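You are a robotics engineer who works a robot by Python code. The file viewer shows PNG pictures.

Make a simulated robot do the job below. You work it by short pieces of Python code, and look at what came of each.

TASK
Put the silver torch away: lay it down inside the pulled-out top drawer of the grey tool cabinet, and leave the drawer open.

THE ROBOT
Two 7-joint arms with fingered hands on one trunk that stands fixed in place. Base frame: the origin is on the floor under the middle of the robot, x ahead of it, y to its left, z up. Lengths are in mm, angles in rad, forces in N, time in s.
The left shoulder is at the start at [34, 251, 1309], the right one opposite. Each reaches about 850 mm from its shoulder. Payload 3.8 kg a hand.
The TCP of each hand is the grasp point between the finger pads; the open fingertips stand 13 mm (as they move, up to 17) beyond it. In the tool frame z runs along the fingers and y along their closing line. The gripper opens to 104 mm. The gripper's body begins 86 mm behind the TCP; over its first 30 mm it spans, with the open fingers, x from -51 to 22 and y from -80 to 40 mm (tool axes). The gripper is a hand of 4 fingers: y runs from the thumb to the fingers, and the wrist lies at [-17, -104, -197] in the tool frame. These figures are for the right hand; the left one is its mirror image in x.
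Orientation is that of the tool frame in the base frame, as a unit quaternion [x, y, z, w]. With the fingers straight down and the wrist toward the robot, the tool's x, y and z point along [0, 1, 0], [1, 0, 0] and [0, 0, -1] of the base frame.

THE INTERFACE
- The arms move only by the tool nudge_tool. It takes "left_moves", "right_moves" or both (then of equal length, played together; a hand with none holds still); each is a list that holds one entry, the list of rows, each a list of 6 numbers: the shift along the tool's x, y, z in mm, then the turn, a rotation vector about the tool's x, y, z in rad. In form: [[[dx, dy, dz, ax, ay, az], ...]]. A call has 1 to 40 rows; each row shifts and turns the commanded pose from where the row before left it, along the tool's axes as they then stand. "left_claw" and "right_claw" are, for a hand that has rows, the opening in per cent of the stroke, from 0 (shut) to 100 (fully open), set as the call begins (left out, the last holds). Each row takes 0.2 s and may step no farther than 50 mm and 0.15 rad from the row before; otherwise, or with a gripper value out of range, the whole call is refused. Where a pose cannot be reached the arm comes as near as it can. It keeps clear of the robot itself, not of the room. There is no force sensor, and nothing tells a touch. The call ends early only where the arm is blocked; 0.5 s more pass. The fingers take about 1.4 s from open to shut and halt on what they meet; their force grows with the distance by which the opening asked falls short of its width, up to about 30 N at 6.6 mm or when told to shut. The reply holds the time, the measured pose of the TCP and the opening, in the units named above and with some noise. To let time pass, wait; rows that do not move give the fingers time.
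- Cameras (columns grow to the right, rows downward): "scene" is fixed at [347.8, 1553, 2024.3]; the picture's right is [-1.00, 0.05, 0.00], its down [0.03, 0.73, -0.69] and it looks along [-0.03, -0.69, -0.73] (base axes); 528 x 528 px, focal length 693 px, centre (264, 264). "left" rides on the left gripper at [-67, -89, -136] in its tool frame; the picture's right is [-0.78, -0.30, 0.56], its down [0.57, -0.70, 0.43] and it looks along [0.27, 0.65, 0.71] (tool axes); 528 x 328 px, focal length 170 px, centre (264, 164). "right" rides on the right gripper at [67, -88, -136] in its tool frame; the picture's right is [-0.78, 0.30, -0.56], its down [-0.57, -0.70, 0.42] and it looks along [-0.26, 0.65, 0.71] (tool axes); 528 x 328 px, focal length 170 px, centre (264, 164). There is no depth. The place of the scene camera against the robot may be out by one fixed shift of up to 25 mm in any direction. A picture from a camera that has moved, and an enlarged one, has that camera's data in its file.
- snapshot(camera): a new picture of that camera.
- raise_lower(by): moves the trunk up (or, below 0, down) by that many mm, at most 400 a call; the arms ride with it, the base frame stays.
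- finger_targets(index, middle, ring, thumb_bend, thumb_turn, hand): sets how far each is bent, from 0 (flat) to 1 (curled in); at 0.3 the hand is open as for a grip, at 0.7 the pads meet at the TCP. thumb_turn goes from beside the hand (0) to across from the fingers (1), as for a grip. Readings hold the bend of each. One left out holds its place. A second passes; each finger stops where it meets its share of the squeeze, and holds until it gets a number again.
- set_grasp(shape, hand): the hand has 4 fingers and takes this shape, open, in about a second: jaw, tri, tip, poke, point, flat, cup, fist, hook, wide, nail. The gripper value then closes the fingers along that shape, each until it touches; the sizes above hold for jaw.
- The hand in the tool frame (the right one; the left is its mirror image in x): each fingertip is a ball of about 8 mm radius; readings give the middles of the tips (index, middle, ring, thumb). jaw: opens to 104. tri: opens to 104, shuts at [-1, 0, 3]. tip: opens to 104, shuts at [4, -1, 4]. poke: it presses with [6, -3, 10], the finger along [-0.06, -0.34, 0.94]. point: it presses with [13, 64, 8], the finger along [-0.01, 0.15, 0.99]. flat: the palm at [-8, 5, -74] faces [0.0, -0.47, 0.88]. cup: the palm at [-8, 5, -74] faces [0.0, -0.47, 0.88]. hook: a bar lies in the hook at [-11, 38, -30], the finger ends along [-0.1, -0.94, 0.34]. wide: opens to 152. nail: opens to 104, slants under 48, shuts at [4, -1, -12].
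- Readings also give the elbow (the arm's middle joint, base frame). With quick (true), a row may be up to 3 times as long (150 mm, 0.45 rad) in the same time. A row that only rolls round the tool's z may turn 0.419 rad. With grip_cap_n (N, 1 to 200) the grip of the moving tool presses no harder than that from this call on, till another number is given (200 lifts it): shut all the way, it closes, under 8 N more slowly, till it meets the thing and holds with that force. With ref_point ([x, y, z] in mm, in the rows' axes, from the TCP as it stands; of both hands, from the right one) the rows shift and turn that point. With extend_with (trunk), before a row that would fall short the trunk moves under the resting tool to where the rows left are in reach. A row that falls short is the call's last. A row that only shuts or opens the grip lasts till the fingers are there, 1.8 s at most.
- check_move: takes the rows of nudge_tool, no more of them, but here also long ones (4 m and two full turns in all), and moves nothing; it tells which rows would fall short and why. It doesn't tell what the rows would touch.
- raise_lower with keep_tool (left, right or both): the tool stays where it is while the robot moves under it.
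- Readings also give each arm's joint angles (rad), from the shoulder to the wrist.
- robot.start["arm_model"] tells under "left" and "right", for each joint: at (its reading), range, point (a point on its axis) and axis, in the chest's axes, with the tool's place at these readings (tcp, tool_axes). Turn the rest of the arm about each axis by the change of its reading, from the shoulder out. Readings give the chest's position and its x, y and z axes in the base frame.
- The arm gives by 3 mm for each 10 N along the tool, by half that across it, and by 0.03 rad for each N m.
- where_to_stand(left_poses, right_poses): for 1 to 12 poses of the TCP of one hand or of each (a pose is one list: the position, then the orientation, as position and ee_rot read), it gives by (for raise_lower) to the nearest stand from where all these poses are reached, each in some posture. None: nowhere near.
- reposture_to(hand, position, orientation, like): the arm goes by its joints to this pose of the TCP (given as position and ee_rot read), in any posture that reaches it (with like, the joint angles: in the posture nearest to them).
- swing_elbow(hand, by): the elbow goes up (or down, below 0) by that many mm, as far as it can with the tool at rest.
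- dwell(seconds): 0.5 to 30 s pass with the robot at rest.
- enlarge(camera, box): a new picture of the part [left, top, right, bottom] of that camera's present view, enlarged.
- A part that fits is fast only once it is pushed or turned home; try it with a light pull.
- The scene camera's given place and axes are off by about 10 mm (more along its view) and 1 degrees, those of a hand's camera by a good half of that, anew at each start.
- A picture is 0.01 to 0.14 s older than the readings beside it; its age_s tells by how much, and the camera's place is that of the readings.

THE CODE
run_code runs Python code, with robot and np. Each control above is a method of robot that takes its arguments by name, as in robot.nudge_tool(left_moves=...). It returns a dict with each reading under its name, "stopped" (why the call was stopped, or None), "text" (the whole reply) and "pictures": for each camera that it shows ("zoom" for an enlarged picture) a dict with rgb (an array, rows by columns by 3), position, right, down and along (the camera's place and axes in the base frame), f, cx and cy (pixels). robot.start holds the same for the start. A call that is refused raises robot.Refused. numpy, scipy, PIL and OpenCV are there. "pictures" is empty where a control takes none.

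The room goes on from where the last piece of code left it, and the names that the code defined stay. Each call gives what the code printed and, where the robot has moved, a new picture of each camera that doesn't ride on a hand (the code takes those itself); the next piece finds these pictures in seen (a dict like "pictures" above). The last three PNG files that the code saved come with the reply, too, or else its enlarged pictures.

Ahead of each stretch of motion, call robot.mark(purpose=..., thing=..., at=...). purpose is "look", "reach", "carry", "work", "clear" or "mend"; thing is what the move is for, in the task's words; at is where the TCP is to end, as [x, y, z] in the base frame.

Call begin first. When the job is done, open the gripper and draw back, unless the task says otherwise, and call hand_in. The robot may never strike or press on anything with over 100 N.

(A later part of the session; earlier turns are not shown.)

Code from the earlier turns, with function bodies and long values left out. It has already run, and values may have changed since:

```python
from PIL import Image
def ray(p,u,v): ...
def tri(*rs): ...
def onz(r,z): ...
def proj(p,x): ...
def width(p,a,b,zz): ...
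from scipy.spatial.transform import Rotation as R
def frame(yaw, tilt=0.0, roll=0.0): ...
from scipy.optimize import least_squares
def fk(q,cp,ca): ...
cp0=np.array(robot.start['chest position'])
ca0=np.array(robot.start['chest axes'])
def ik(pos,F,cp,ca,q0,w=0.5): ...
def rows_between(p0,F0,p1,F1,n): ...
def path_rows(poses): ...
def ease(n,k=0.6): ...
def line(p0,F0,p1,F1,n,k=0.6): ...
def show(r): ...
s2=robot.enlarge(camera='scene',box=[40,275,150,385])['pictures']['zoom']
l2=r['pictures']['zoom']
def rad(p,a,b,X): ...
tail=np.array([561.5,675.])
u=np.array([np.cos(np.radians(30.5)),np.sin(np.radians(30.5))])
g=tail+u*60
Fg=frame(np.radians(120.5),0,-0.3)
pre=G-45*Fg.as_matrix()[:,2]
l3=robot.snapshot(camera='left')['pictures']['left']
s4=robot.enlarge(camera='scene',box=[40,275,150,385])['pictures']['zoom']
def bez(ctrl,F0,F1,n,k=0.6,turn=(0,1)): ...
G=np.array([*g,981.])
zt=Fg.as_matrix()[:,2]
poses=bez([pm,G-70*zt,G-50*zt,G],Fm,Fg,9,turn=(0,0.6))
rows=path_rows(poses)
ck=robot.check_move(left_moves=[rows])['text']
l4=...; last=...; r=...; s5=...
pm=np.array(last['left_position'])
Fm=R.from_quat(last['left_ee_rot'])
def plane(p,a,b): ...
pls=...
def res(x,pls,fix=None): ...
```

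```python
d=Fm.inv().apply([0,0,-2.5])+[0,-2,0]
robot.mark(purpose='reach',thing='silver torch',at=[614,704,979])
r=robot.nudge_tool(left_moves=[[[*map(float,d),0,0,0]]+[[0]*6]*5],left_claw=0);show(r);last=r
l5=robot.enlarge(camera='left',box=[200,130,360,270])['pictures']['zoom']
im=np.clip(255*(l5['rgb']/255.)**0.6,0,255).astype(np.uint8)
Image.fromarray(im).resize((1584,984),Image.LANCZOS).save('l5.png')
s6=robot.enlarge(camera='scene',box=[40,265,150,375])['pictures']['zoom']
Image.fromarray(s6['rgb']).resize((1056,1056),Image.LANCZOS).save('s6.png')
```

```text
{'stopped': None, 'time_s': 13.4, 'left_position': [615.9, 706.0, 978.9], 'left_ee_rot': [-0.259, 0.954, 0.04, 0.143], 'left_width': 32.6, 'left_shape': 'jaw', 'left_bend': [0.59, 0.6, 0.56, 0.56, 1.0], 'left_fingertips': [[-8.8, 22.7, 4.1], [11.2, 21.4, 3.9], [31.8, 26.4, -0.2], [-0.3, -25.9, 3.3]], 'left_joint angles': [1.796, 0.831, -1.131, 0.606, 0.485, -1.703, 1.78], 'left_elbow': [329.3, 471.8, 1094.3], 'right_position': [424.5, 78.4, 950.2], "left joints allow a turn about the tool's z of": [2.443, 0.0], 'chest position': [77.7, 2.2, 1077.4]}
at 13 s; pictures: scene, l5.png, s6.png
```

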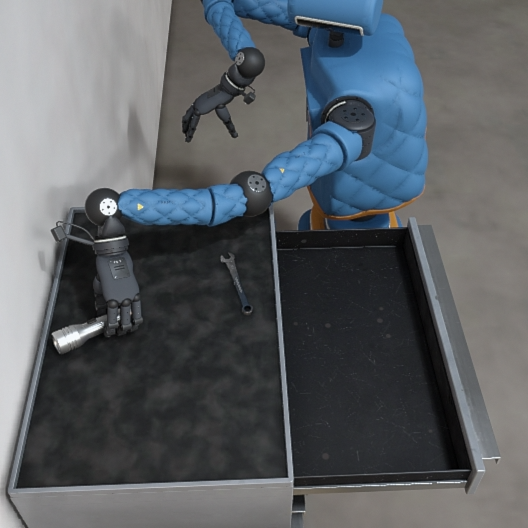

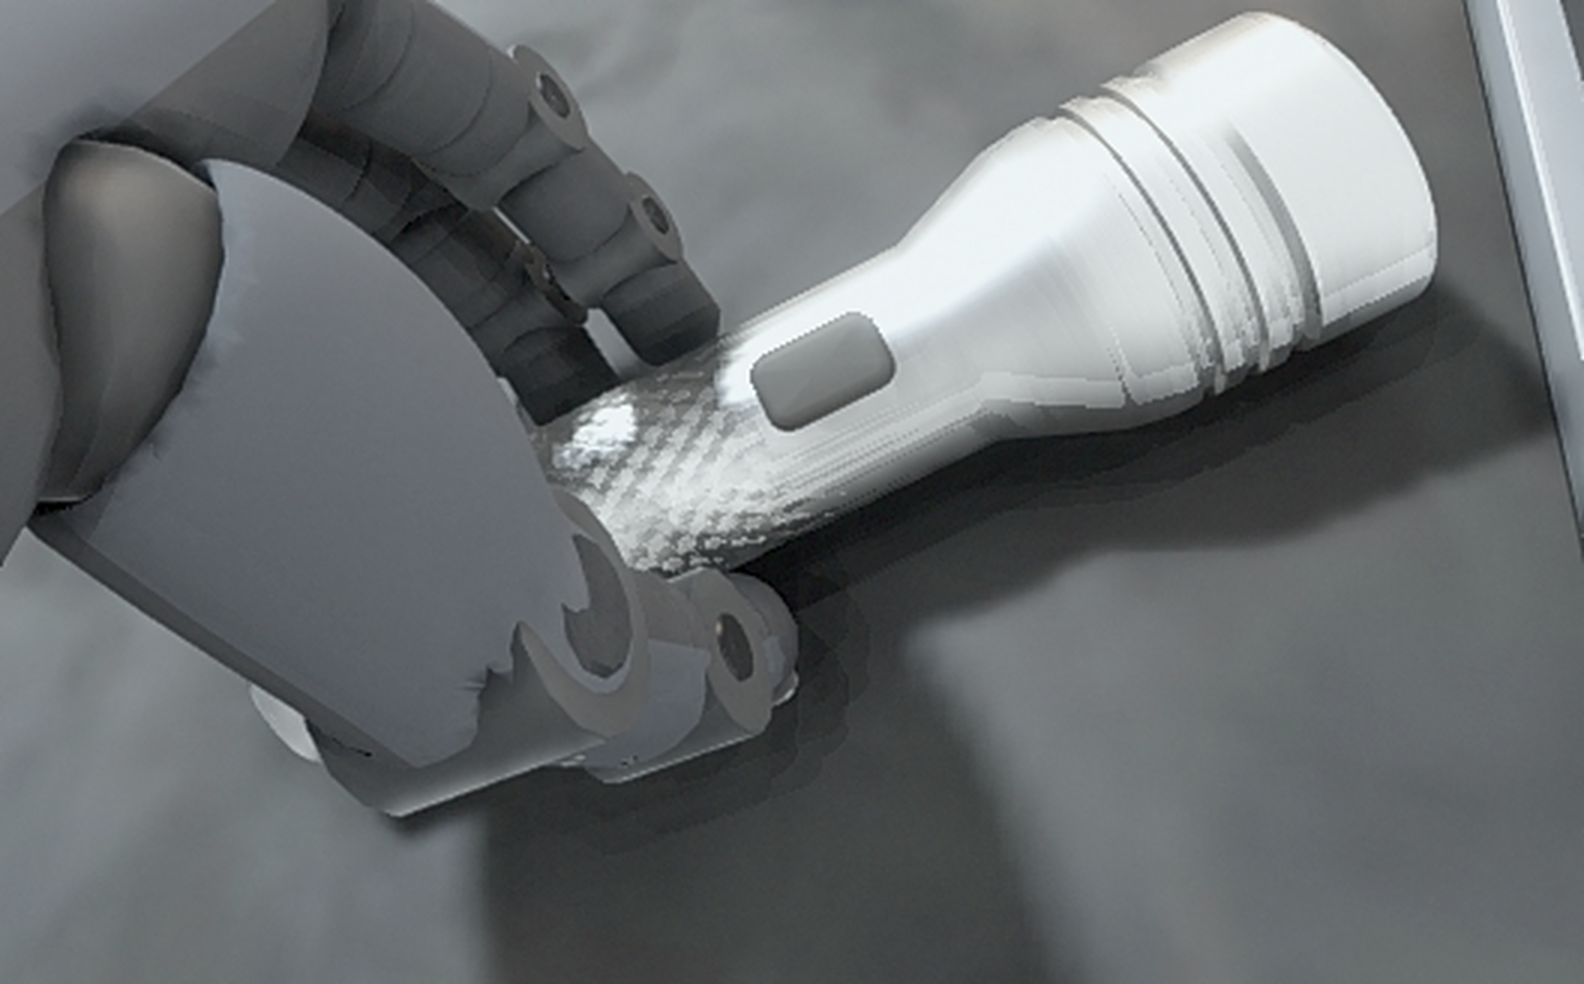

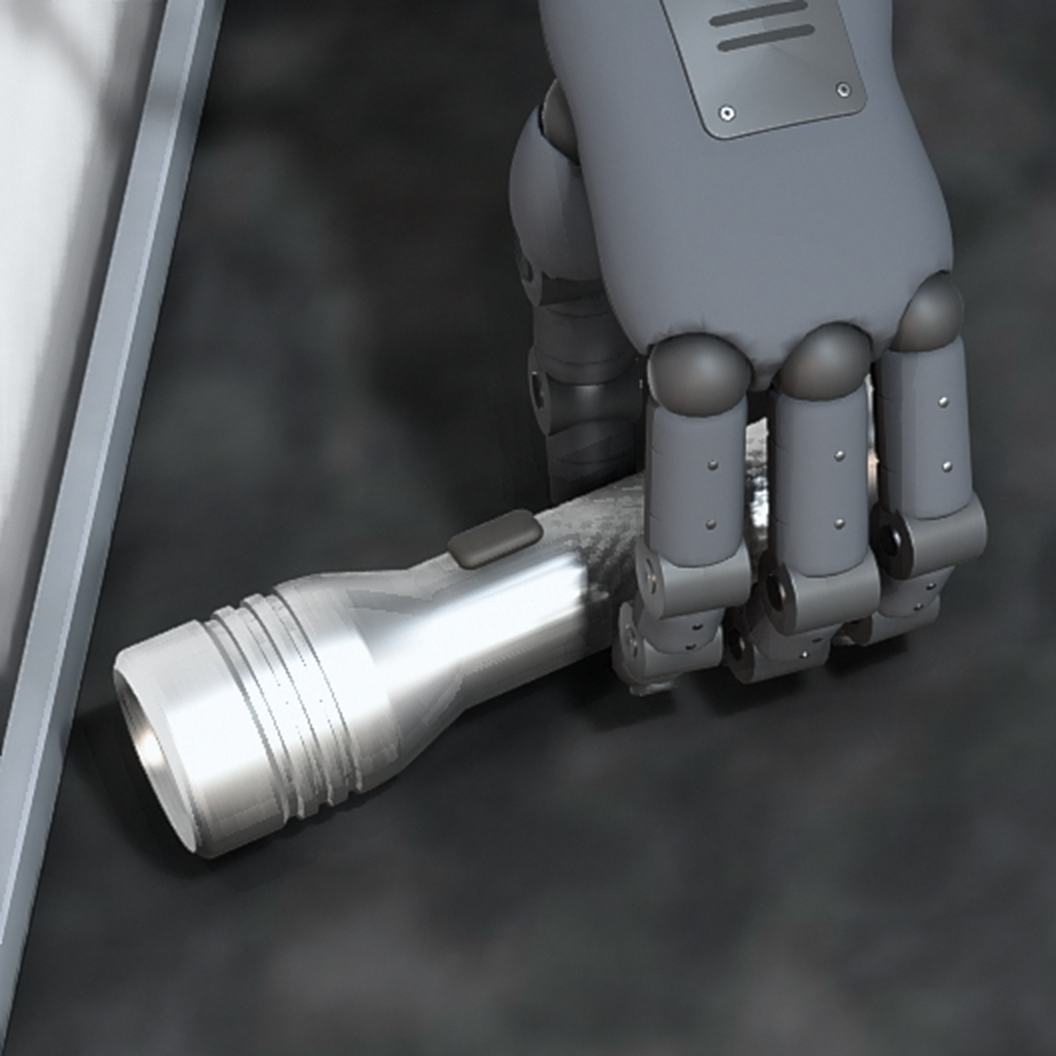

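```python
pg=np.array([614.8,705.2,979.0]);Fm=R.from_quat(last['left_ee_rot']);Fgr=Fm
up=pg+[-22,-6,65]
rows=path_rows(bez([pg,pg+[0,0,35],up],Fm,Fm,6))
ck=robot.check_move(left_moves=[rows])['text'];print(ck)
if ck.startswith('every row'):
    robot.mark(purpose='carry',thing='silver torch',at=up.round().tolist())
    r=robot.nudge_tool(left_moves=[rows]);show(r);last=r
    l6=robot.enlarge(camera='left',box=[200,130,360,270])['pictures']['zoom']
    im=np.clip(255*(l6['rgb']/255.)**0.6,0,255).astype(np.uint8)
    Image.fromarray(im).resize((1584,984),Image.LANCZOS).save('l6.png')
    s7=robot.enlarge(camera='scene',box=[40,225,170,355])['pictures']['zoom']
    Image.fromarray(s7['rgb']).resize((1056,1056),Image.LANCZOS).save('s7.png')
```

```text
every row is in reach
left fingertips at the last pose, as now bent (base frame): [[590.0, 721.0, 1043.0], [575.0, 710.0, 1037.0], [554.0, 703.0, 1035.0], [606.0, 677.0, 1041.0]]
{'stopped': None, 'time_s': 15.2, 'left_position': [593.0, 700.3, 1041.7], 'left_ee_rot': [-0.26, 0.954, 0.04, 0.143], 'left_width': 19.1, 'left_shape': 'jaw', 'left_bend': [0.62, 0.64, 0.66, 0.6, 1.0], 'left_fingertips': [[-8.3, 18.6, 4.7], [10.8, 16.9, 4.0], [30.8, 13.2, 1.2], [-1.2, -20.6, 2.5]], 'left_joint angles': [1.887, 0.89, -1.133, 0.74, 0.473, -1.848, 1.735], 'left_elbow': [310.7, 483.9, 1120.4], 'right_position': [424.7, 78.2, 950.8], "left joints allow a turn about the tool's z of": [2.443, -0.175], 'chest position': [76.0, 2.1, 1083.1]}
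at 15 s; pictures: scene, l6.png, s7.png
```

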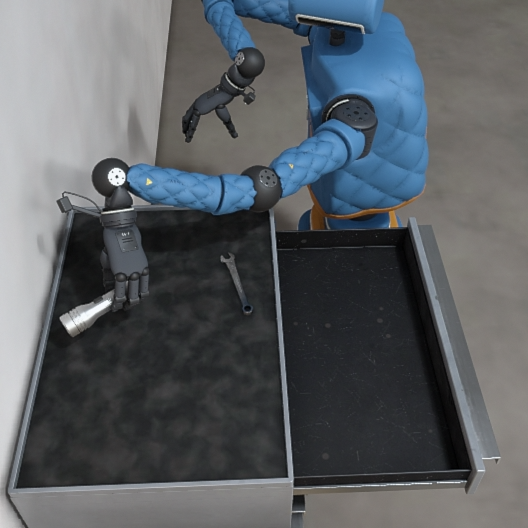

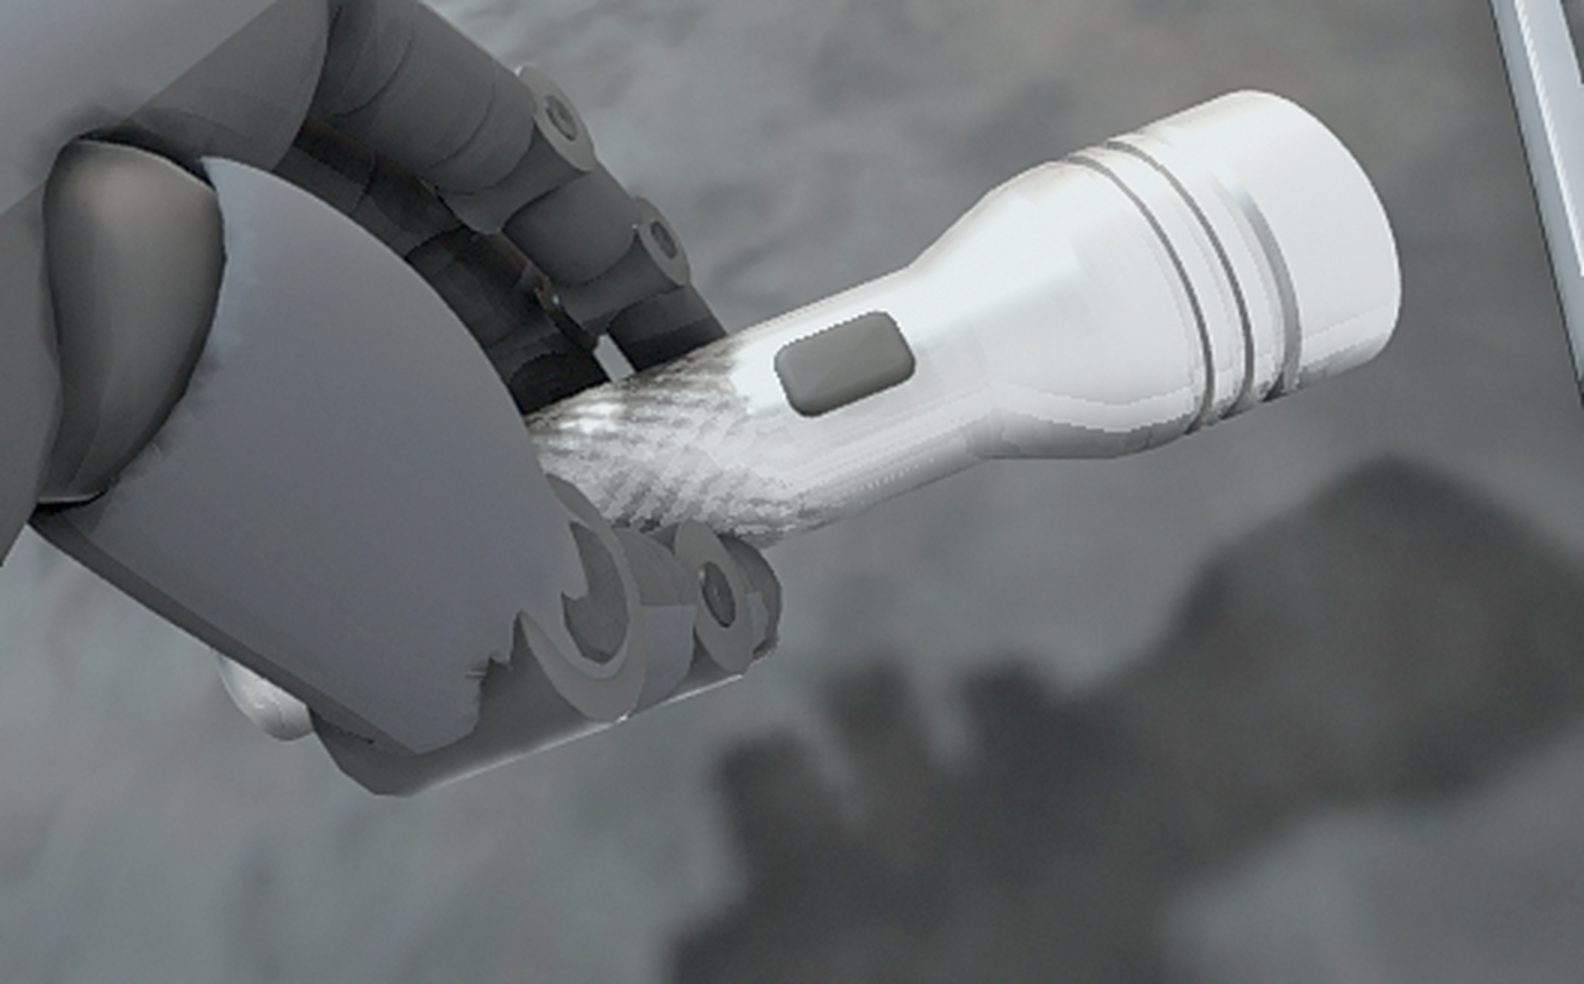

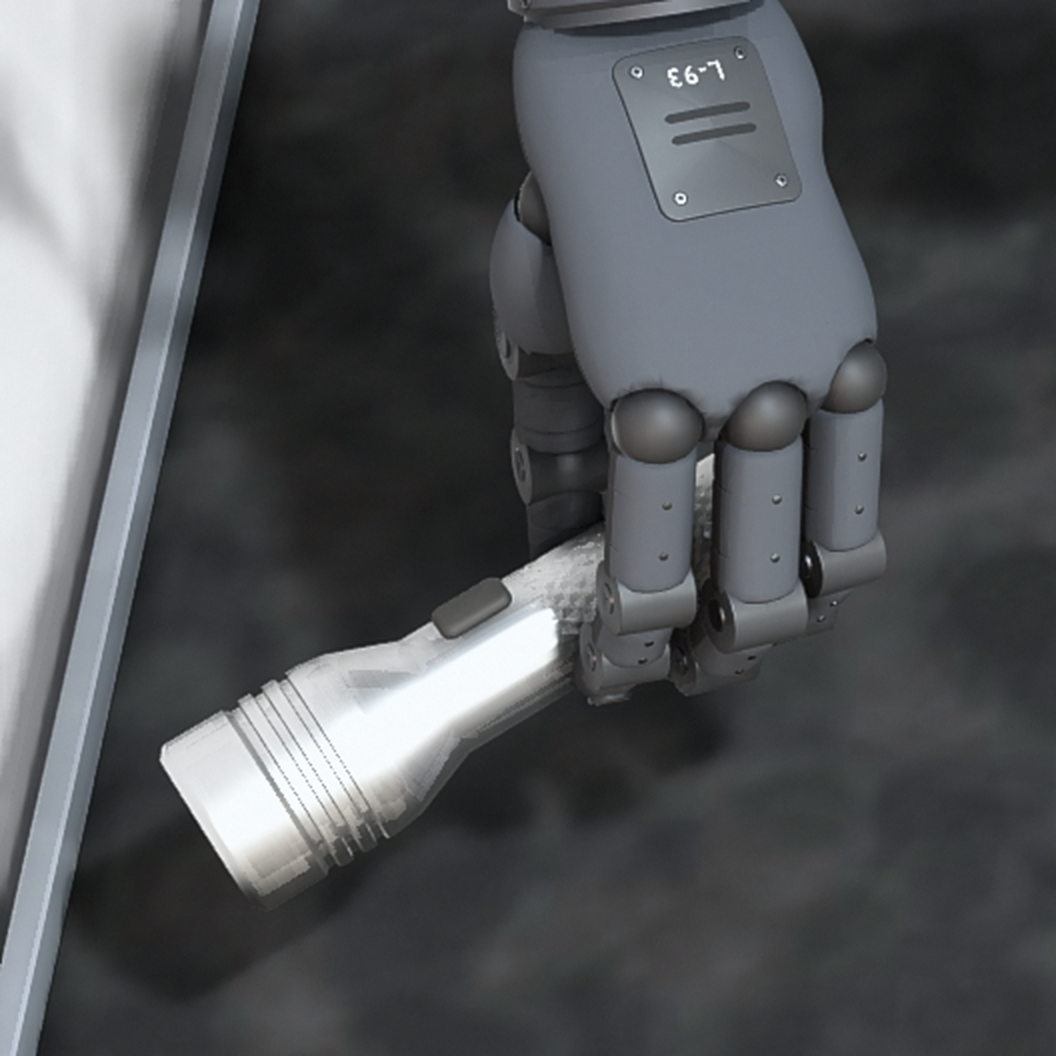

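```python
pm=np.array(last['left_position']);Fm=R.from_quat(last['left_ee_rot'])
print('before lift switch',tri(ray(l5,822/3,371/3),ray(s6,495/2,538/2)))
swn=tri(ray(l6,844/3,363/3),ray(s7,471/2,607/2));print('switch',swn,Fm.inv().apply(swn[0]-pm))
hdn=tri(ray(l6,1305/3,228/3),ray(s7,210/2,830/2));print('head',hdn,Fm.inv().apply(hdn[0]-pm))
pls=[plane(l6,(530/3,415/3),(905/3,267/3)),plane(l6,(780/3,543/3),(985/3,458/3)),plane(s7,(430/2,622/2),(600/2,524/2)),plane(s7,(472/2,752/2),(570/2,690/2))]
plh=[plane(l6,(1060/3,160/3),(1235/3,92/3)),plane(l6,(1190/3,432/3),(1365/3,364/3)),plane(s7,(165/2,745/2),(295/2,667/2)),plane(s7,(268/2,910/2),(392/2,835/2))]
def fit(pls,plh,p,F):
    def res(x):
        c=p+F.apply([0,x[0],x[1]]);d=F.apply([-1,x[2],x[3]]);d/=np.linalg.norm(d);o=[]
        for oo,n in pls:
            for s in (5,40):o.append(abs((c+s*d-oo)@n)-15)
        for oo,n in plh:
            for s in (70,100):o.append(abs((c+s*d-oo)@n)-22)
        return o
    s=least_squares(res,[0,-5,0,0.0]);d=np.array([-1,s.x[2],s.x[3]]);d/=np.linalg.norm(d)
    return np.array([0,s.x[0],s.x[1]]),d,np.abs(s.fun).max()
c_t,d_t,e=fit(pls,plh,pm,Fm);print(c_t,d_t,e,'world dir',Fm.apply(d_t),np.degrees(np.arcsin(Fm.apply(d_t)[2])))
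print('head at',(Fm.inv().apply(hdn[0]-pm)-c_t)@d_t, 'world',pm+Fm.apply(c_t+d_t*103))
```

```text
before lift switch (array([638.2, 714.7, 993.1]), [1.0, 1.0])
switch (array([ 616.5,  712.7, 1051.8]), [1.4, 1.4]) [-28.33817437  -1.22628618  -1.86120808]
head (array([ 675.9,  752.8, 1025.7]), [2.6, 2.6]) [-89.04821663   3.11762714  44.10618455]
[0.         1.87720319 2.41962693] [-0.90012822  0.02456846  0.43493169] 0.7244607731165935 world dir [ 0.83875596  0.52305898 -0.15132002] -8.703431132666257
head at 98.31609315740894 world [ 679.04891716  756.15708749 1023.80481744]
at 15 s; pictures: none, as the robot has not moved
```

```python
qn=np.array(last['left_joint angles']);cp=np.array(last['chest position']);ca=np.array(last['chest axes'])
def sim(poses,q):
    out=[]
    for p_,F_ in poses:
        q,e=ik(p_,F_,cp,ca,q,w=1.0);out.append((p_.round(),q.round(2),round(e,1),fk(q,cp,ca)[2][3].round()))
    return out
for yaw,pl_ in ((160,[120,740,872]),(175,[120,740,872]),(150,[110,720,872])):
    Fp=frame(np.radians(yaw),0,-0.3);pl_=np.array(pl_,float)
    hov=pl_+[0,0,65]
    poses=bez([pm,[470,720,1075],[130,745,1110],[pl_[0],pl_[1],1030],hov],Fm,Fp,22,turn=(0,0.8))
    more=line(hov,Fp,pl_,Fp,3)[1:]
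    print(yaw,robot.check_move(left_moves=[path_rows(poses+more)])['text'])
    for o in sim(poses+more,qn)[::2]+sim(poses+more,qn)[-1:]:print(*o)
```

```text
160 every row is in reach
left fingertips at the last pose, as now bent (base frame): [[106.0, 752.0, 872.0], [102.0, 735.0, 866.0], [97.0, 715.0, 863.0], [140.0, 732.0, 872.0]]
[ 593.  700. 1042.] [ 1.89  0.87 -1.14  0.69  0.47 -1.82  1.73] 0.0 [ 318.  480. 1121.]
[ 565.  704. 1048.] [ 1.87  0.97 -1.12  0.85  0.49 -1.92  1.77] 0.0 [ 296.  501. 1114.]
[ 515.  710. 1058.] [ 1.99  1.14 -1.35  1.08  0.67 -2.01  1.9 ] 0.0 [ 248.  532. 1123.]
[ 444.  718. 1067.] [ 2.67  1.29 -2.2   1.32  0.98 -2.01  2.09] 0.0 [ 176.  554. 1157.]
[ 360.  725. 1072.] [ 2.97  1.28 -2.57  1.24  1.06 -2.01  2.05] 44.3 [ 155.  555. 1172.]
[ 278.  732. 1071.] [ 2.97  1.28 -2.57  0.94  1.02 -2.01  1.84] 96.7 [ 156.  555. 1173.]
[ 209.  736. 1059.] [ 2.97  1.26 -2.57  0.61  0.97 -2.01  1.61] 125.7 [ 157.  553. 1177.]
[ 161.  739. 1038.] [ 2.6   1.14 -2.41  0.03  1.02 -1.99  1.39] 134.5 [ 212.  535. 1178.]
[ 134.  740. 1011.] [ 2.56  1.21 -2.29  0.03  0.9  -1.99  1.46] 138.8 [ 201.  545. 1163.]
[123. 740. 982.] [ 2.46  1.27 -2.11  0.03  0.81 -1.96  1.49] 144.1 [ 196.  550. 1146.]
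[120. 740. 955.] [ 2.3   1.3  -1.9   0.03  0.75 -1.93  1.51] 147.7 [ 196.  553. 1131.]
[120. 740. 937.] [ 2.16  1.31 -1.71  0.03  0.69 -1.91  1.54] 149.4 [ 197.  555. 1120.]
[120. 740. 891.] [ 1.79  1.32 -1.42  0.03  0.76 -1.85  1.61] 151.1 [ 201.  556. 1087.]
[120. 740. 872.] [ 1.63  1.31 -1.3   0.03  0.78 -1.83  1.64] 151.0 [ 203.  555. 1074.]
175 every row is in reach
left fingertips at the last pose, as now bent (base frame): [[103.0, 748.0, 872.0], [103.0, 730.0, 866.0], [104.0, 710.0, 863.0], [141.0, 737.0, 872.0]]
[ 593.  700. 1042.] [ 1.89  0.87 -1.14  0.69  0.47 -1.82  1.73] 0.0 [ 318.  480. 1121.]
[ 565.  704. 1048.] [ 1.87  0.96 -1.12  0.84  0.48 -1.92  1.78] 0.0 [ 298.  499. 1115.]
[ 515.  710. 1058.] [ 2.04  1.13 -1.44  1.05  0.71 -2.01  1.94] 0.0 [ 251.  529. 1129.]
[ 444.  718. 1067.] [ 2.7   1.25 -2.29  1.28  1.04 -2.01  2.16] 0.0 [ 182.  549. 1168.]
[ 360.  725. 1072.] [ 2.97  1.28 -2.57  1.21  1.08 -2.01  2.12] 44.1 [ 155.  555. 1172.]
[ 278.  732. 1071.] [ 2.97  1.28 -2.57  0.92  1.03 -2.01  1.94] 95.9 [ 155.  555. 1172.]
[ 209.  736. 1059.] [ 2.48  1.04 -2.57  0.03  1.26 -2.01  1.54] 115.3 [ 243.  521. 1177.]
[ 161.  739. 1038.] [ 2.52  1.14 -2.57  0.03  1.19 -2.01  1.6 ] 121.5 [ 219.  537. 1164.]
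[ 134.  740. 1011.] [ 2.46  1.21 -2.57  0.03  1.21 -2.01  1.7 ] 122.7 [ 208.  547. 1144.]
[123. 740. 982.] [ 2.35  1.25 -2.57  0.03  1.31 -2.01  1.75] 126.3 [ 204.  552. 1123.]
[120. 740. 955.] [ 2.2   1.27 -2.57  0.03  1.45 -2.01  1.79] 129.1 [ 203.  554. 1104.]
[120. 740. 937.] [ 2.08  1.28 -2.39  0.03  1.39 -1.99  1.82] 130.4 [ 205.  554. 1094.]
[120. 740. 891.] [ 1.74  1.29 -2.11  0.03  1.44 -1.93  1.89] 131.4 [ 207.  553. 1062.]
[120. 740. 872.] [ 1.61  1.28 -1.99  0.03  1.44 -1.91  1.92] 130.9 [ 208.  552. 1050.]
150 every row is in reach
left fingertips at the last pose, as now bent (base frame): [[99.0, 735.0, 872.0], [92.0, 718.0, 866.0], [84.0, 700.0, 863.0], [129.0, 709.0, 872.0]]
[ 593.  700. 1042.] [ 1.89  0.87 -1.14  0.69  0.47 -1.82  1.73] 0.0 [ 318.  480. 1121.]
[ 565.  704. 1048.] [ 1.86  0.97 -1.12  0.86  0.49 -1.91  1.77] 0.0 [ 294.  502. 1114.]
[ 515.  710. 1058.] [ 1.95  1.15 -1.29  1.1   0.65 -2.01  1.87] 0.0 [ 247.  533. 1118.]
[ 444.  717. 1067.] [ 2.65  1.32 -2.14  1.35  0.95 -2.01  2.04] 0.0 [ 171.  557. 1150.]
[ 359.  723. 1072.] [ 2.97  1.35 -2.48  1.29  0.98 -2.01  1.97] 47.3 [ 147.  561. 1155.]
[ 275.  727. 1071.] [ 2.97  1.27 -2.57  0.96  1.03 -2.01  1.77] 103.2 [ 156.  554. 1174.]
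[ 205.  728. 1059.] [ 2.97  1.25 -2.57  0.58  0.99 -2.01  1.49] 136.6 [ 159.  552. 1180.]
[ 155.  727. 1038.] [ 2.97  1.25 -2.57  0.32  0.95 -2.01  1.33] 152.3 [ 159.  551. 1181.]
[ 126.  724. 1011.] [ 2.7   1.23 -2.34  0.03  0.9  -1.97  1.25] 159.8 [ 186.  547. 1172.]
[114. 722. 982.] [ 2.63  1.29 -2.16  0.03  0.78 -1.94  1.26] 167.6 [ 179.  553. 1156.]
[110. 720. 955.] [ 2.49  1.33 -1.94  0.03  0.69 -1.92  1.28] 172.4 [ 178.  557. 1141.]
[110. 720. 937.] [ 2.34  1.35 -1.72  0.03  0.61 -1.89  1.31] 174.5 [ 179.  559. 1130.]
[110. 720. 891.] [ 1.88  1.37 -1.38  0.03  0.71 -1.83  1.37] 176.9 [ 185.  561. 1096.]
[110. 720. 872.] [ 1.68  1.37 -1.24  0.03  0.75 -1.8   1.4 ] 177.0 [ 187.  561. 1082.]
at 15 s; pictures: scene
```

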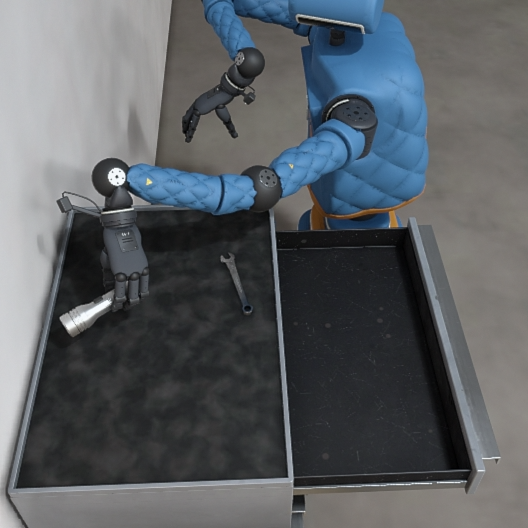

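```python
for yaw,pl_ in ((120,[95,740,876]),(105,[95,740,876]),(90,[95,720,876])):
    Fp=frame(np.radians(yaw),0,-0.3);pl_=np.array(pl_,float)
    hov=pl_+[0,0,65]
    poses=bez([pm,[470,720,1060],[pl_[0],pl_[1],1100],[pl_[0],pl_[1],1030],hov],Fm,Fp,22,turn=(0,0.6))
    more=line(hov,Fp,pl_,Fp,3)[1:]
    print(yaw,robot.check_move(left_moves=[path_rows(poses+more)])['text'].split('\n')[0])
    S=sim(poses+more,qn)
    for o in S[::2]+S[-1:]:print(*o)
```

```text
120 every row is in reach
[ 593.  700. 1042.] [ 1.89  0.87 -1.14  0.69  0.47 -1.82  1.73] 0.0 [ 318.  480. 1121.]
[ 565.  704. 1046.] [ 1.85  1.   -1.12  0.9   0.51 -1.91  1.75] 0.0 [ 288.  507. 1110.]
[ 513.  710. 1052.] [ 1.81  1.18 -1.08  1.18  0.58 -2.    1.78] 0.0 [ 238.  539. 1100.]
[ 437.  717. 1059.] [ 2.39  1.44 -1.77  1.46  0.83 -2.01  1.89] 0.0 [ 155.  566. 1117.]
[ 348.  724. 1064.] [ 0.84  1.97 -0.46  1.7   1.2  -1.77  2.01] 0.0 [  47.  553. 1186.]
[ 259.  730. 1063.] [ 1.12  2.22 -0.8   1.86  1.29 -1.62  1.95] 0.0 [ -37.  520. 1204.]
[ 186.  735. 1053.] [ 1.28  2.41 -0.98  1.95  1.3  -1.52  1.85] 0.0 [ -96.  485. 1198.]
[ 136.  738. 1035.] [ 1.38  2.53 -1.11  2.    1.27 -1.44  1.77] 0.0 [-132.  458. 1185.]
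[ 108.  739. 1010.] [ 1.52  2.57 -1.21  2.03  1.19 -1.44  1.72] 0.0 [-152.  449. 1153.]
[ 98. 740. 983.] [ 1.67  2.57 -1.29  2.06  1.09 -1.49  1.68] 0.0 [-160.  450. 1112.]
[ 95. 740. 959.] [ 1.78  2.57 -1.37  2.07  1.   -1.51  1.67] 0.0 [-161.  451. 1083.]
[ 95. 740. 941.] [ 1.86  2.57 -1.42  2.08  0.94 -1.52  1.65] 0.0 [-160.  451. 1060.]
[ 95. 740. 895.] [ 2.97  2.57 -1.54  2.09  0.2  -1.96  0.87] 2.0 [  1. 451. 843.]
[ 95. 740. 876.] [ 2.97  2.57 -1.57  2.04  0.19 -1.95  0.88] 12.0 [  2. 451. 843.]
105 every row is in reach
[ 593.  700. 1042.] [ 1.89  0.87 -1.14  0.69  0.47 -1.82  1.73] 0.0 [ 318.  480. 1121.]
[ 565.  704. 1046.] [ 1.85  1.01 -1.11  0.92  0.52 -1.9   1.74] 0.0 [ 286.  509. 1109.]
[ 513.  710. 1052.] [ 1.8   1.21 -1.08  1.21  0.6  -1.98  1.75] 0.0 [ 231.  543. 1099.]
[ 437.  717. 1059.] [ 1.84  1.46 -1.14  1.5   0.75 -2.01  1.76] 0.0 [ 153.  568. 1097.]
[ 348.  724. 1064.] [ 1.86  1.74 -1.11  1.73  0.86 -1.99  1.69] 0.0 [  65.  573. 1091.]
[ 259.  730. 1063.] [ 1.92  2.   -1.11  1.88  0.95 -1.93  1.55] 0.0 [ -18.  555. 1076.]
[ 186.  735. 1053.] [ 1.98  2.21 -1.11  1.95  1.01 -1.85  1.37] 0.0 [ -77.  524. 1055.]
[ 136.  738. 1035.] [ 2.04  2.36 -1.13  1.97  1.02 -1.78  1.25] 0.0 [-113.  496. 1035.]
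[ 108.  739. 1010.] [ 2.08  2.46 -1.19  2.    1.01 -1.72  1.2 ] 0.0 [-131.  475. 1018.]
[ 98. 740. 983.] [ 2.12  2.52 -1.26  2.02  0.98 -1.65  1.18] 0.0 [-140.  461. 1002.]
[ 95. 740. 959.] [ 2.15  2.56 -1.33  2.04  0.95 -1.6   1.18] 0.0 [-144.  451.  990.]
[ 95. 740. 941.] [ 2.31  2.57 -1.38  2.04  0.85 -1.67  1.1 ] 0.0 [-127.  451.  953.]
[ 95. 740. 895.] [ 2.97  2.57 -1.44  2.04  0.39 -1.9   0.63] 4.2 [ -1. 451. 844.]
[ 95. 740. 876.] [ 2.97  2.57 -1.46  2.    0.38 -1.89  0.62] 14.2 [ -1. 451. 844.]
90 every row is in reach
[ 593.  700. 1042.] [ 1.89  0.87 -1.14  0.69  0.47 -1.82  1.73] 0.0 [ 318.  480. 1121.]
[ 565.  704. 1046.] [ 1.84  1.02 -1.11  0.94  0.52 -1.89  1.73] 0.0 [ 283.  512. 1108.]
[ 513.  708. 1052.] [ 1.79  1.23 -1.08  1.25  0.63 -1.95  1.72] 0.0 [ 225.  546. 1098.]
[ 437.  713. 1059.] [ 1.77  1.5  -1.06  1.54  0.78 -1.96  1.7 ] 0.0 [ 142.  570. 1095.]
[ 348.  716. 1064.] [ 1.81  1.8  -1.07  1.78  0.94 -1.9   1.6 ] 0.0 [  46.  571. 1092.]
[ 259.  718. 1063.] [ 1.89  2.07 -1.08  1.92  1.06 -1.81  1.41] 0.0 [ -39.  546. 1077.]
[ 186.  719. 1053.] [ 1.98  2.29 -1.09  1.96  1.15 -1.72  1.16] 0.0 [ -97.  511. 1051.]
[ 136.  720. 1035.] [ 2.05  2.43 -1.11  1.98  1.18 -1.67  1.01] 0.0 [-128.  481. 1029.]
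[ 108.  720. 1010.] [ 2.1   2.52 -1.16  2.    1.17 -1.62  0.94] 0.0 [-144.  460. 1010.]
[ 98. 720. 983.] [ 2.21  2.57 -1.22  2.02  1.11 -1.63  0.88] 0.0 [-142.  449.  980.]
[ 95. 720. 959.] [ 2.41  2.57 -1.27  2.03  0.98 -1.72  0.78] 0.0 [-115.  450.  933.]
[ 95. 720. 941.] [ 2.59  2.57 -1.3   2.04  0.87 -1.79  0.68] 0.0 [-86. 450. 899.]
[ 95. 720. 895.] [ 2.97  2.57 -1.35  2.02  0.58 -1.93  0.39] 8.7 [ -4. 450. 845.]
[ 95. 720. 876.] [ 2.97  2.57 -1.37  1.97  0.57 -1.92  0.38] 19.1 [ -3. 450. 845.]
at 15 s; pictures: scene
```

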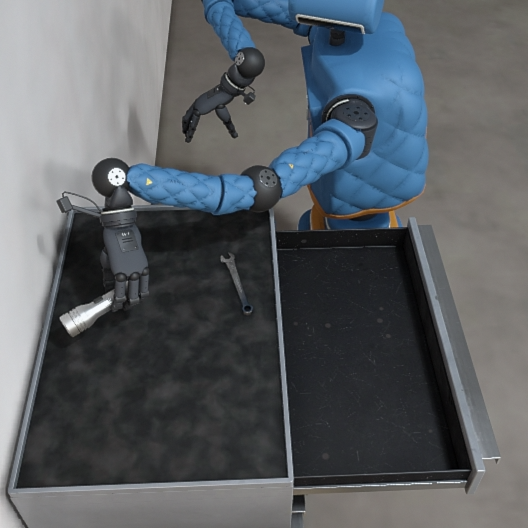

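```python
cpL,caL=cp.copy(),ca.copy()
mid=np.array([480,705,1058.]);Fmid=frame(np.radians(122),0,-0.3)
leg1=bez([pm,[550,702,1058],mid],Fm,Fmid,6)
cp,ca=cpL,caL;S=sim(leg1,qn);print(*S[-1]);q=S[-1][1]
print(robot.check_move(left_moves=[path_rows(leg1)])['text'].split('\n')[0])
for t in np.linspace(0,1,6)[1:]:
    cp=cpL*(1-t)+cp0*t;ca=caL*(1-t)+ca0*t
    o=sim([(mid,Fmid)],q)[0];q=o[1];print('trunk',*o)
for yaw,pl_ in ((122,[95,720,876]),(140,[105,720,876]),(155,[115,720,876])):
    Fp=frame(np.radians(yaw),0,-0.3);pl_=np.array(pl_,float)
    hov=pl_+[0,0,65]
    poses=bez([mid,[pl_[0],pl_[1],1090],[pl_[0],pl_[1],1040],hov],Fmid,Fp,18,turn=(0,0.7))
    more=line(hov,Fp,pl_,Fp,3)[1:]
    print(yaw,robot.where_to_stand(left_poses=[[*mid,*Fmid.as_quat()],[*hov,*Fp.as_quat()],[*pl_,*Fp.as_quat()]])['by'])
    S=sim(poses+more,q)
    for o in S[::3]+S[-1:]:print(*o)
```

```text
[ 480.  705. 1058.] [ 2.15  1.3  -1.56  1.32  0.8  -2.01  1.92] 0.0 [ 198.  554. 1124.]
every row is in reach
trunk [ 480.  705. 1058.] [ 2.04  1.31 -1.6   1.34  0.85 -1.92  2.02] 0.0 [ 186.  555. 1158.]
trunk [ 480.  705. 1058.] [ 1.93  1.31 -1.65  1.33  0.88 -1.82  2.11] 0.0 [ 179.  554. 1195.]
trunk [ 480.  705. 1058.] [ 1.82  1.28 -1.7   1.3   0.91 -1.72  2.18] 0.0 [ 176.  552. 1231.]
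trunk [ 480.  705. 1058.] [ 1.7   1.24 -1.74  1.24  0.94 -1.62  2.24] 0.0 [ 177.  546. 1267.]
trunk [ 480.  705. 1058.] [ 1.58  1.18 -1.77  1.16  0.96 -1.51  2.29] 0.0 [ 182.  538. 1299.]
122 0.0
[ 480.  705. 1058.] [ 1.58  1.18 -1.77  1.16  0.96 -1.51  2.29] 0.0 [ 182.  538. 1299.]
[ 365.  709. 1066.] [ 1.61  1.56 -1.76  1.64  0.88 -1.59  2.36] 0.0 [  64.  573. 1303.]
[ 233.  715. 1066.] [ 1.59  1.97 -1.75  1.97  0.81 -1.55  2.31] 0.0 [ -66.  559. 1305.]
[ 143.  718. 1049.] [ 1.56  2.24 -1.81  2.09  0.74 -1.4   2.25] 0.0 [-144.  522. 1311.]
[ 104.  720. 1014.] [ 1.56  2.32 -1.94  2.08  0.65 -1.28  2.27] 0.0 [-167.  506. 1308.]
[ 96. 720. 972.] [ 1.6   2.3  -2.09  2.03  0.56 -1.2   2.34] 0.0 [-162.  509. 1295.]
[ 95. 720. 941.] [ 1.65  2.26 -2.21  1.97  0.5  -1.16  2.4 ] 0.0 [-153.  515. 1283.]
[ 95. 720. 876.] [ 1.8   2.18 -2.48  1.83  0.38 -1.08  2.53] 0.0 [-130.  525. 1253.]
[ 95. 720. 876.] [ 1.8   2.18 -2.48  1.83  0.38 -1.08  2.53] 0.0 [-130.  525. 1253.]
140 0.0
[ 480.  705. 1058.] [ 1.58  1.18 -1.77  1.16  0.96 -1.51  2.29] 0.0 [ 182.  538. 1299.]
[ 368.  709. 1066.] [ 1.61  1.54 -1.76  1.6   0.9  -1.62  2.4 ] 0.0 [  73.  572. 1303.]
[ 240.  715. 1066.] [ 1.6   1.9  -1.76  1.92  0.85 -1.65  2.42] 0.0 [ -44.  565. 1304.]
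[ 152.  718. 1049.] [ 1.57  2.12 -1.81  2.04  0.81 -1.59  2.46] 0.0 [-112.  540. 1307.]
[ 114.  720. 1014.] [ 1.57  2.17 -1.93  2.02  0.77 -1.53  2.56] 0.0 [-126.  533. 1304.]
[106. 720. 972.] [ 1.59  2.14 -2.07  1.97  0.71 -1.43  2.63] 0.0 [-118.  537. 1297.]
[105. 720. 941.] [ 1.61  2.09 -2.19  1.92  0.68 -1.37  2.71] 0.0 [-105.  543. 1291.]
[105. 720. 876.] [ 1.7   1.94 -2.48  1.77  0.65 -1.22  2.88] 0.0 [ -64.  558. 1276.]
[105. 720. 876.] [ 1.7   1.94 -2.48  1.77  0.65 -1.22  2.88] 0.0 [ -64.  558. 1276.]
155 0.0
[ 480.  705. 1058.] [ 1.58  1.18 -1.77  1.16  0.96 -1.51  2.29] 0.0 [ 182.  538. 1299.]
[ 371.  709. 1066.] [ 1.61  1.51 -1.76  1.57  0.91 -1.64  2.43] 0.0 [  82.  571. 1303.]
[ 246.  715. 1066.] [ 1.61  1.84 -1.76  1.87  0.89 -1.72  2.51] 0.0 [ -24.  569. 1303.]
[ 161.  718. 1049.] [ 1.59  2.02 -1.81  1.96  0.89 -1.72  2.62] 0.0 [ -82.  554. 1304.]
[ 124.  720. 1014.] [ 1.6   2.04 -1.92  1.92  0.91 -1.69  2.77] 0.0 [ -88.  551. 1300.]
[116. 720. 972.] [ 1.59  2.   -2.06  1.87  0.88 -1.57  2.84] 0.0 [ -79.  554. 1296.]
[115. 720. 941.] [ 1.6   1.95 -2.17  1.82  0.88 -1.49  2.91] 0.0 [ -64.  560. 1293.]
[115. 720. 876.] [ 1.84  1.85 -2.57  1.67  0.85 -1.34  3.  ] 0.8 [ -32.  565. 1268.]
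[115. 720. 876.] [ 1.84  1.85 -2.57  1.67  0.85 -1.34  3.  ] 0.8 [ -32.  565. 1268.]
at 15 s; pictures: scene
```

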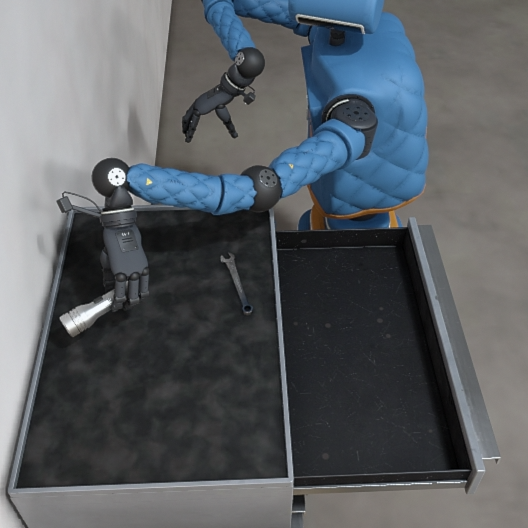

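```python
mid=np.array([515,704,1052.]);Fmid=frame(np.radians(121),0,-0.3)
rows=path_rows(bez([pm,[560,702,1052],mid],Fm,Fmid,5))
ck=robot.check_move(left_moves=[rows])['text'];print(ck)
if ck.startswith('every row'):
    robot.mark(purpose='carry',thing='silver torch',at=[100,720,876])
    r=robot.nudge_tool(left_moves=[rows]);show(r);last=r
    if r['stopped'] is None and r['left_width']>14:
        r=robot.raise_lower(by=180,keep_tool='left');show(r);last=r
    l7=robot.enlarge(camera='left',box=[200,130,360,270])['pictures']['zoom']
    im=np.clip(255*(l7['rgb']/255.)**0.6,0,255).astype(np.uint8)
    Image.fromarray(im).resize((1584,984),Image.LANCZOS).save('l7.png')
    s8=robot.enlarge(camera='scene',box=[80,220,210,350])['pictures']['zoom']
    Image.fromarray(s8['rgb']).resize((1056,1056),Image.LANCZOS).save('s8.png')
```

```text
every row is in reach
left fingertips at the last pose, as now bent (base frame): [[513.0, 722.0, 1053.0], [498.0, 711.0, 1047.0], [482.0, 699.0, 1044.0], [527.0, 685.0, 1053.0]]
{'stopped': None, 'time_s': 16.8, 'left_position': [514.2, 701.9, 1052.5], 'left_ee_rot': [-0.264, 0.953, 0.04, 0.146], 'left_width': 19.1, 'left_shape': 'jaw', 'left_bend': [0.62, 0.64, 0.66, 0.6, 1.0], 'left_fingertips': [[-8.3, 18.6, 4.7], [10.8, 16.9, 4.0], [31.0, 14.3, 0.0], [-1.2, -20.6, 2.5]], 'left_joint angles': [1.883, 1.194, -1.194, 1.213, 0.639, -2.021, 1.841], 'left_elbow': [234.0, 540.4, 1109.8], 'right_position': [424.7, 78.1, 951.0], "left joints allow a turn about the tool's z of": [2.967, -0.698], 'chest position': [75.8, 2.2, 1082.7]}
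{'stopped': None, 'time_s': 20.2, 'left_position': [514.2, 702.0, 1052.0], 'left_ee_rot': [-0.264, 0.953, 0.04, 0.145], 'left_width': 19.2, 'left_shape': 'jaw', 'left_bend': [0.62, 0.64, 0.66, 0.6, 1.0], 'left_fingertips': [[-8.3, 18.6, 4.7], [10.8, 16.9, 4.0], [31.3, 12.4, -0.5], [0.3, -20.5, 2.0]], 'left_joint angles': [1.466, 1.131, -1.365, 1.098, 0.78, -1.665, 2.133], 'left_elbow': [203.5, 532.4, 1234.0], 'right_position': [425.2, 78.1, 1129.6], 'chest position': [26.6, 2.8, 1257.5]}
at 20 s; pictures: scene, l7.png, s8.png
```

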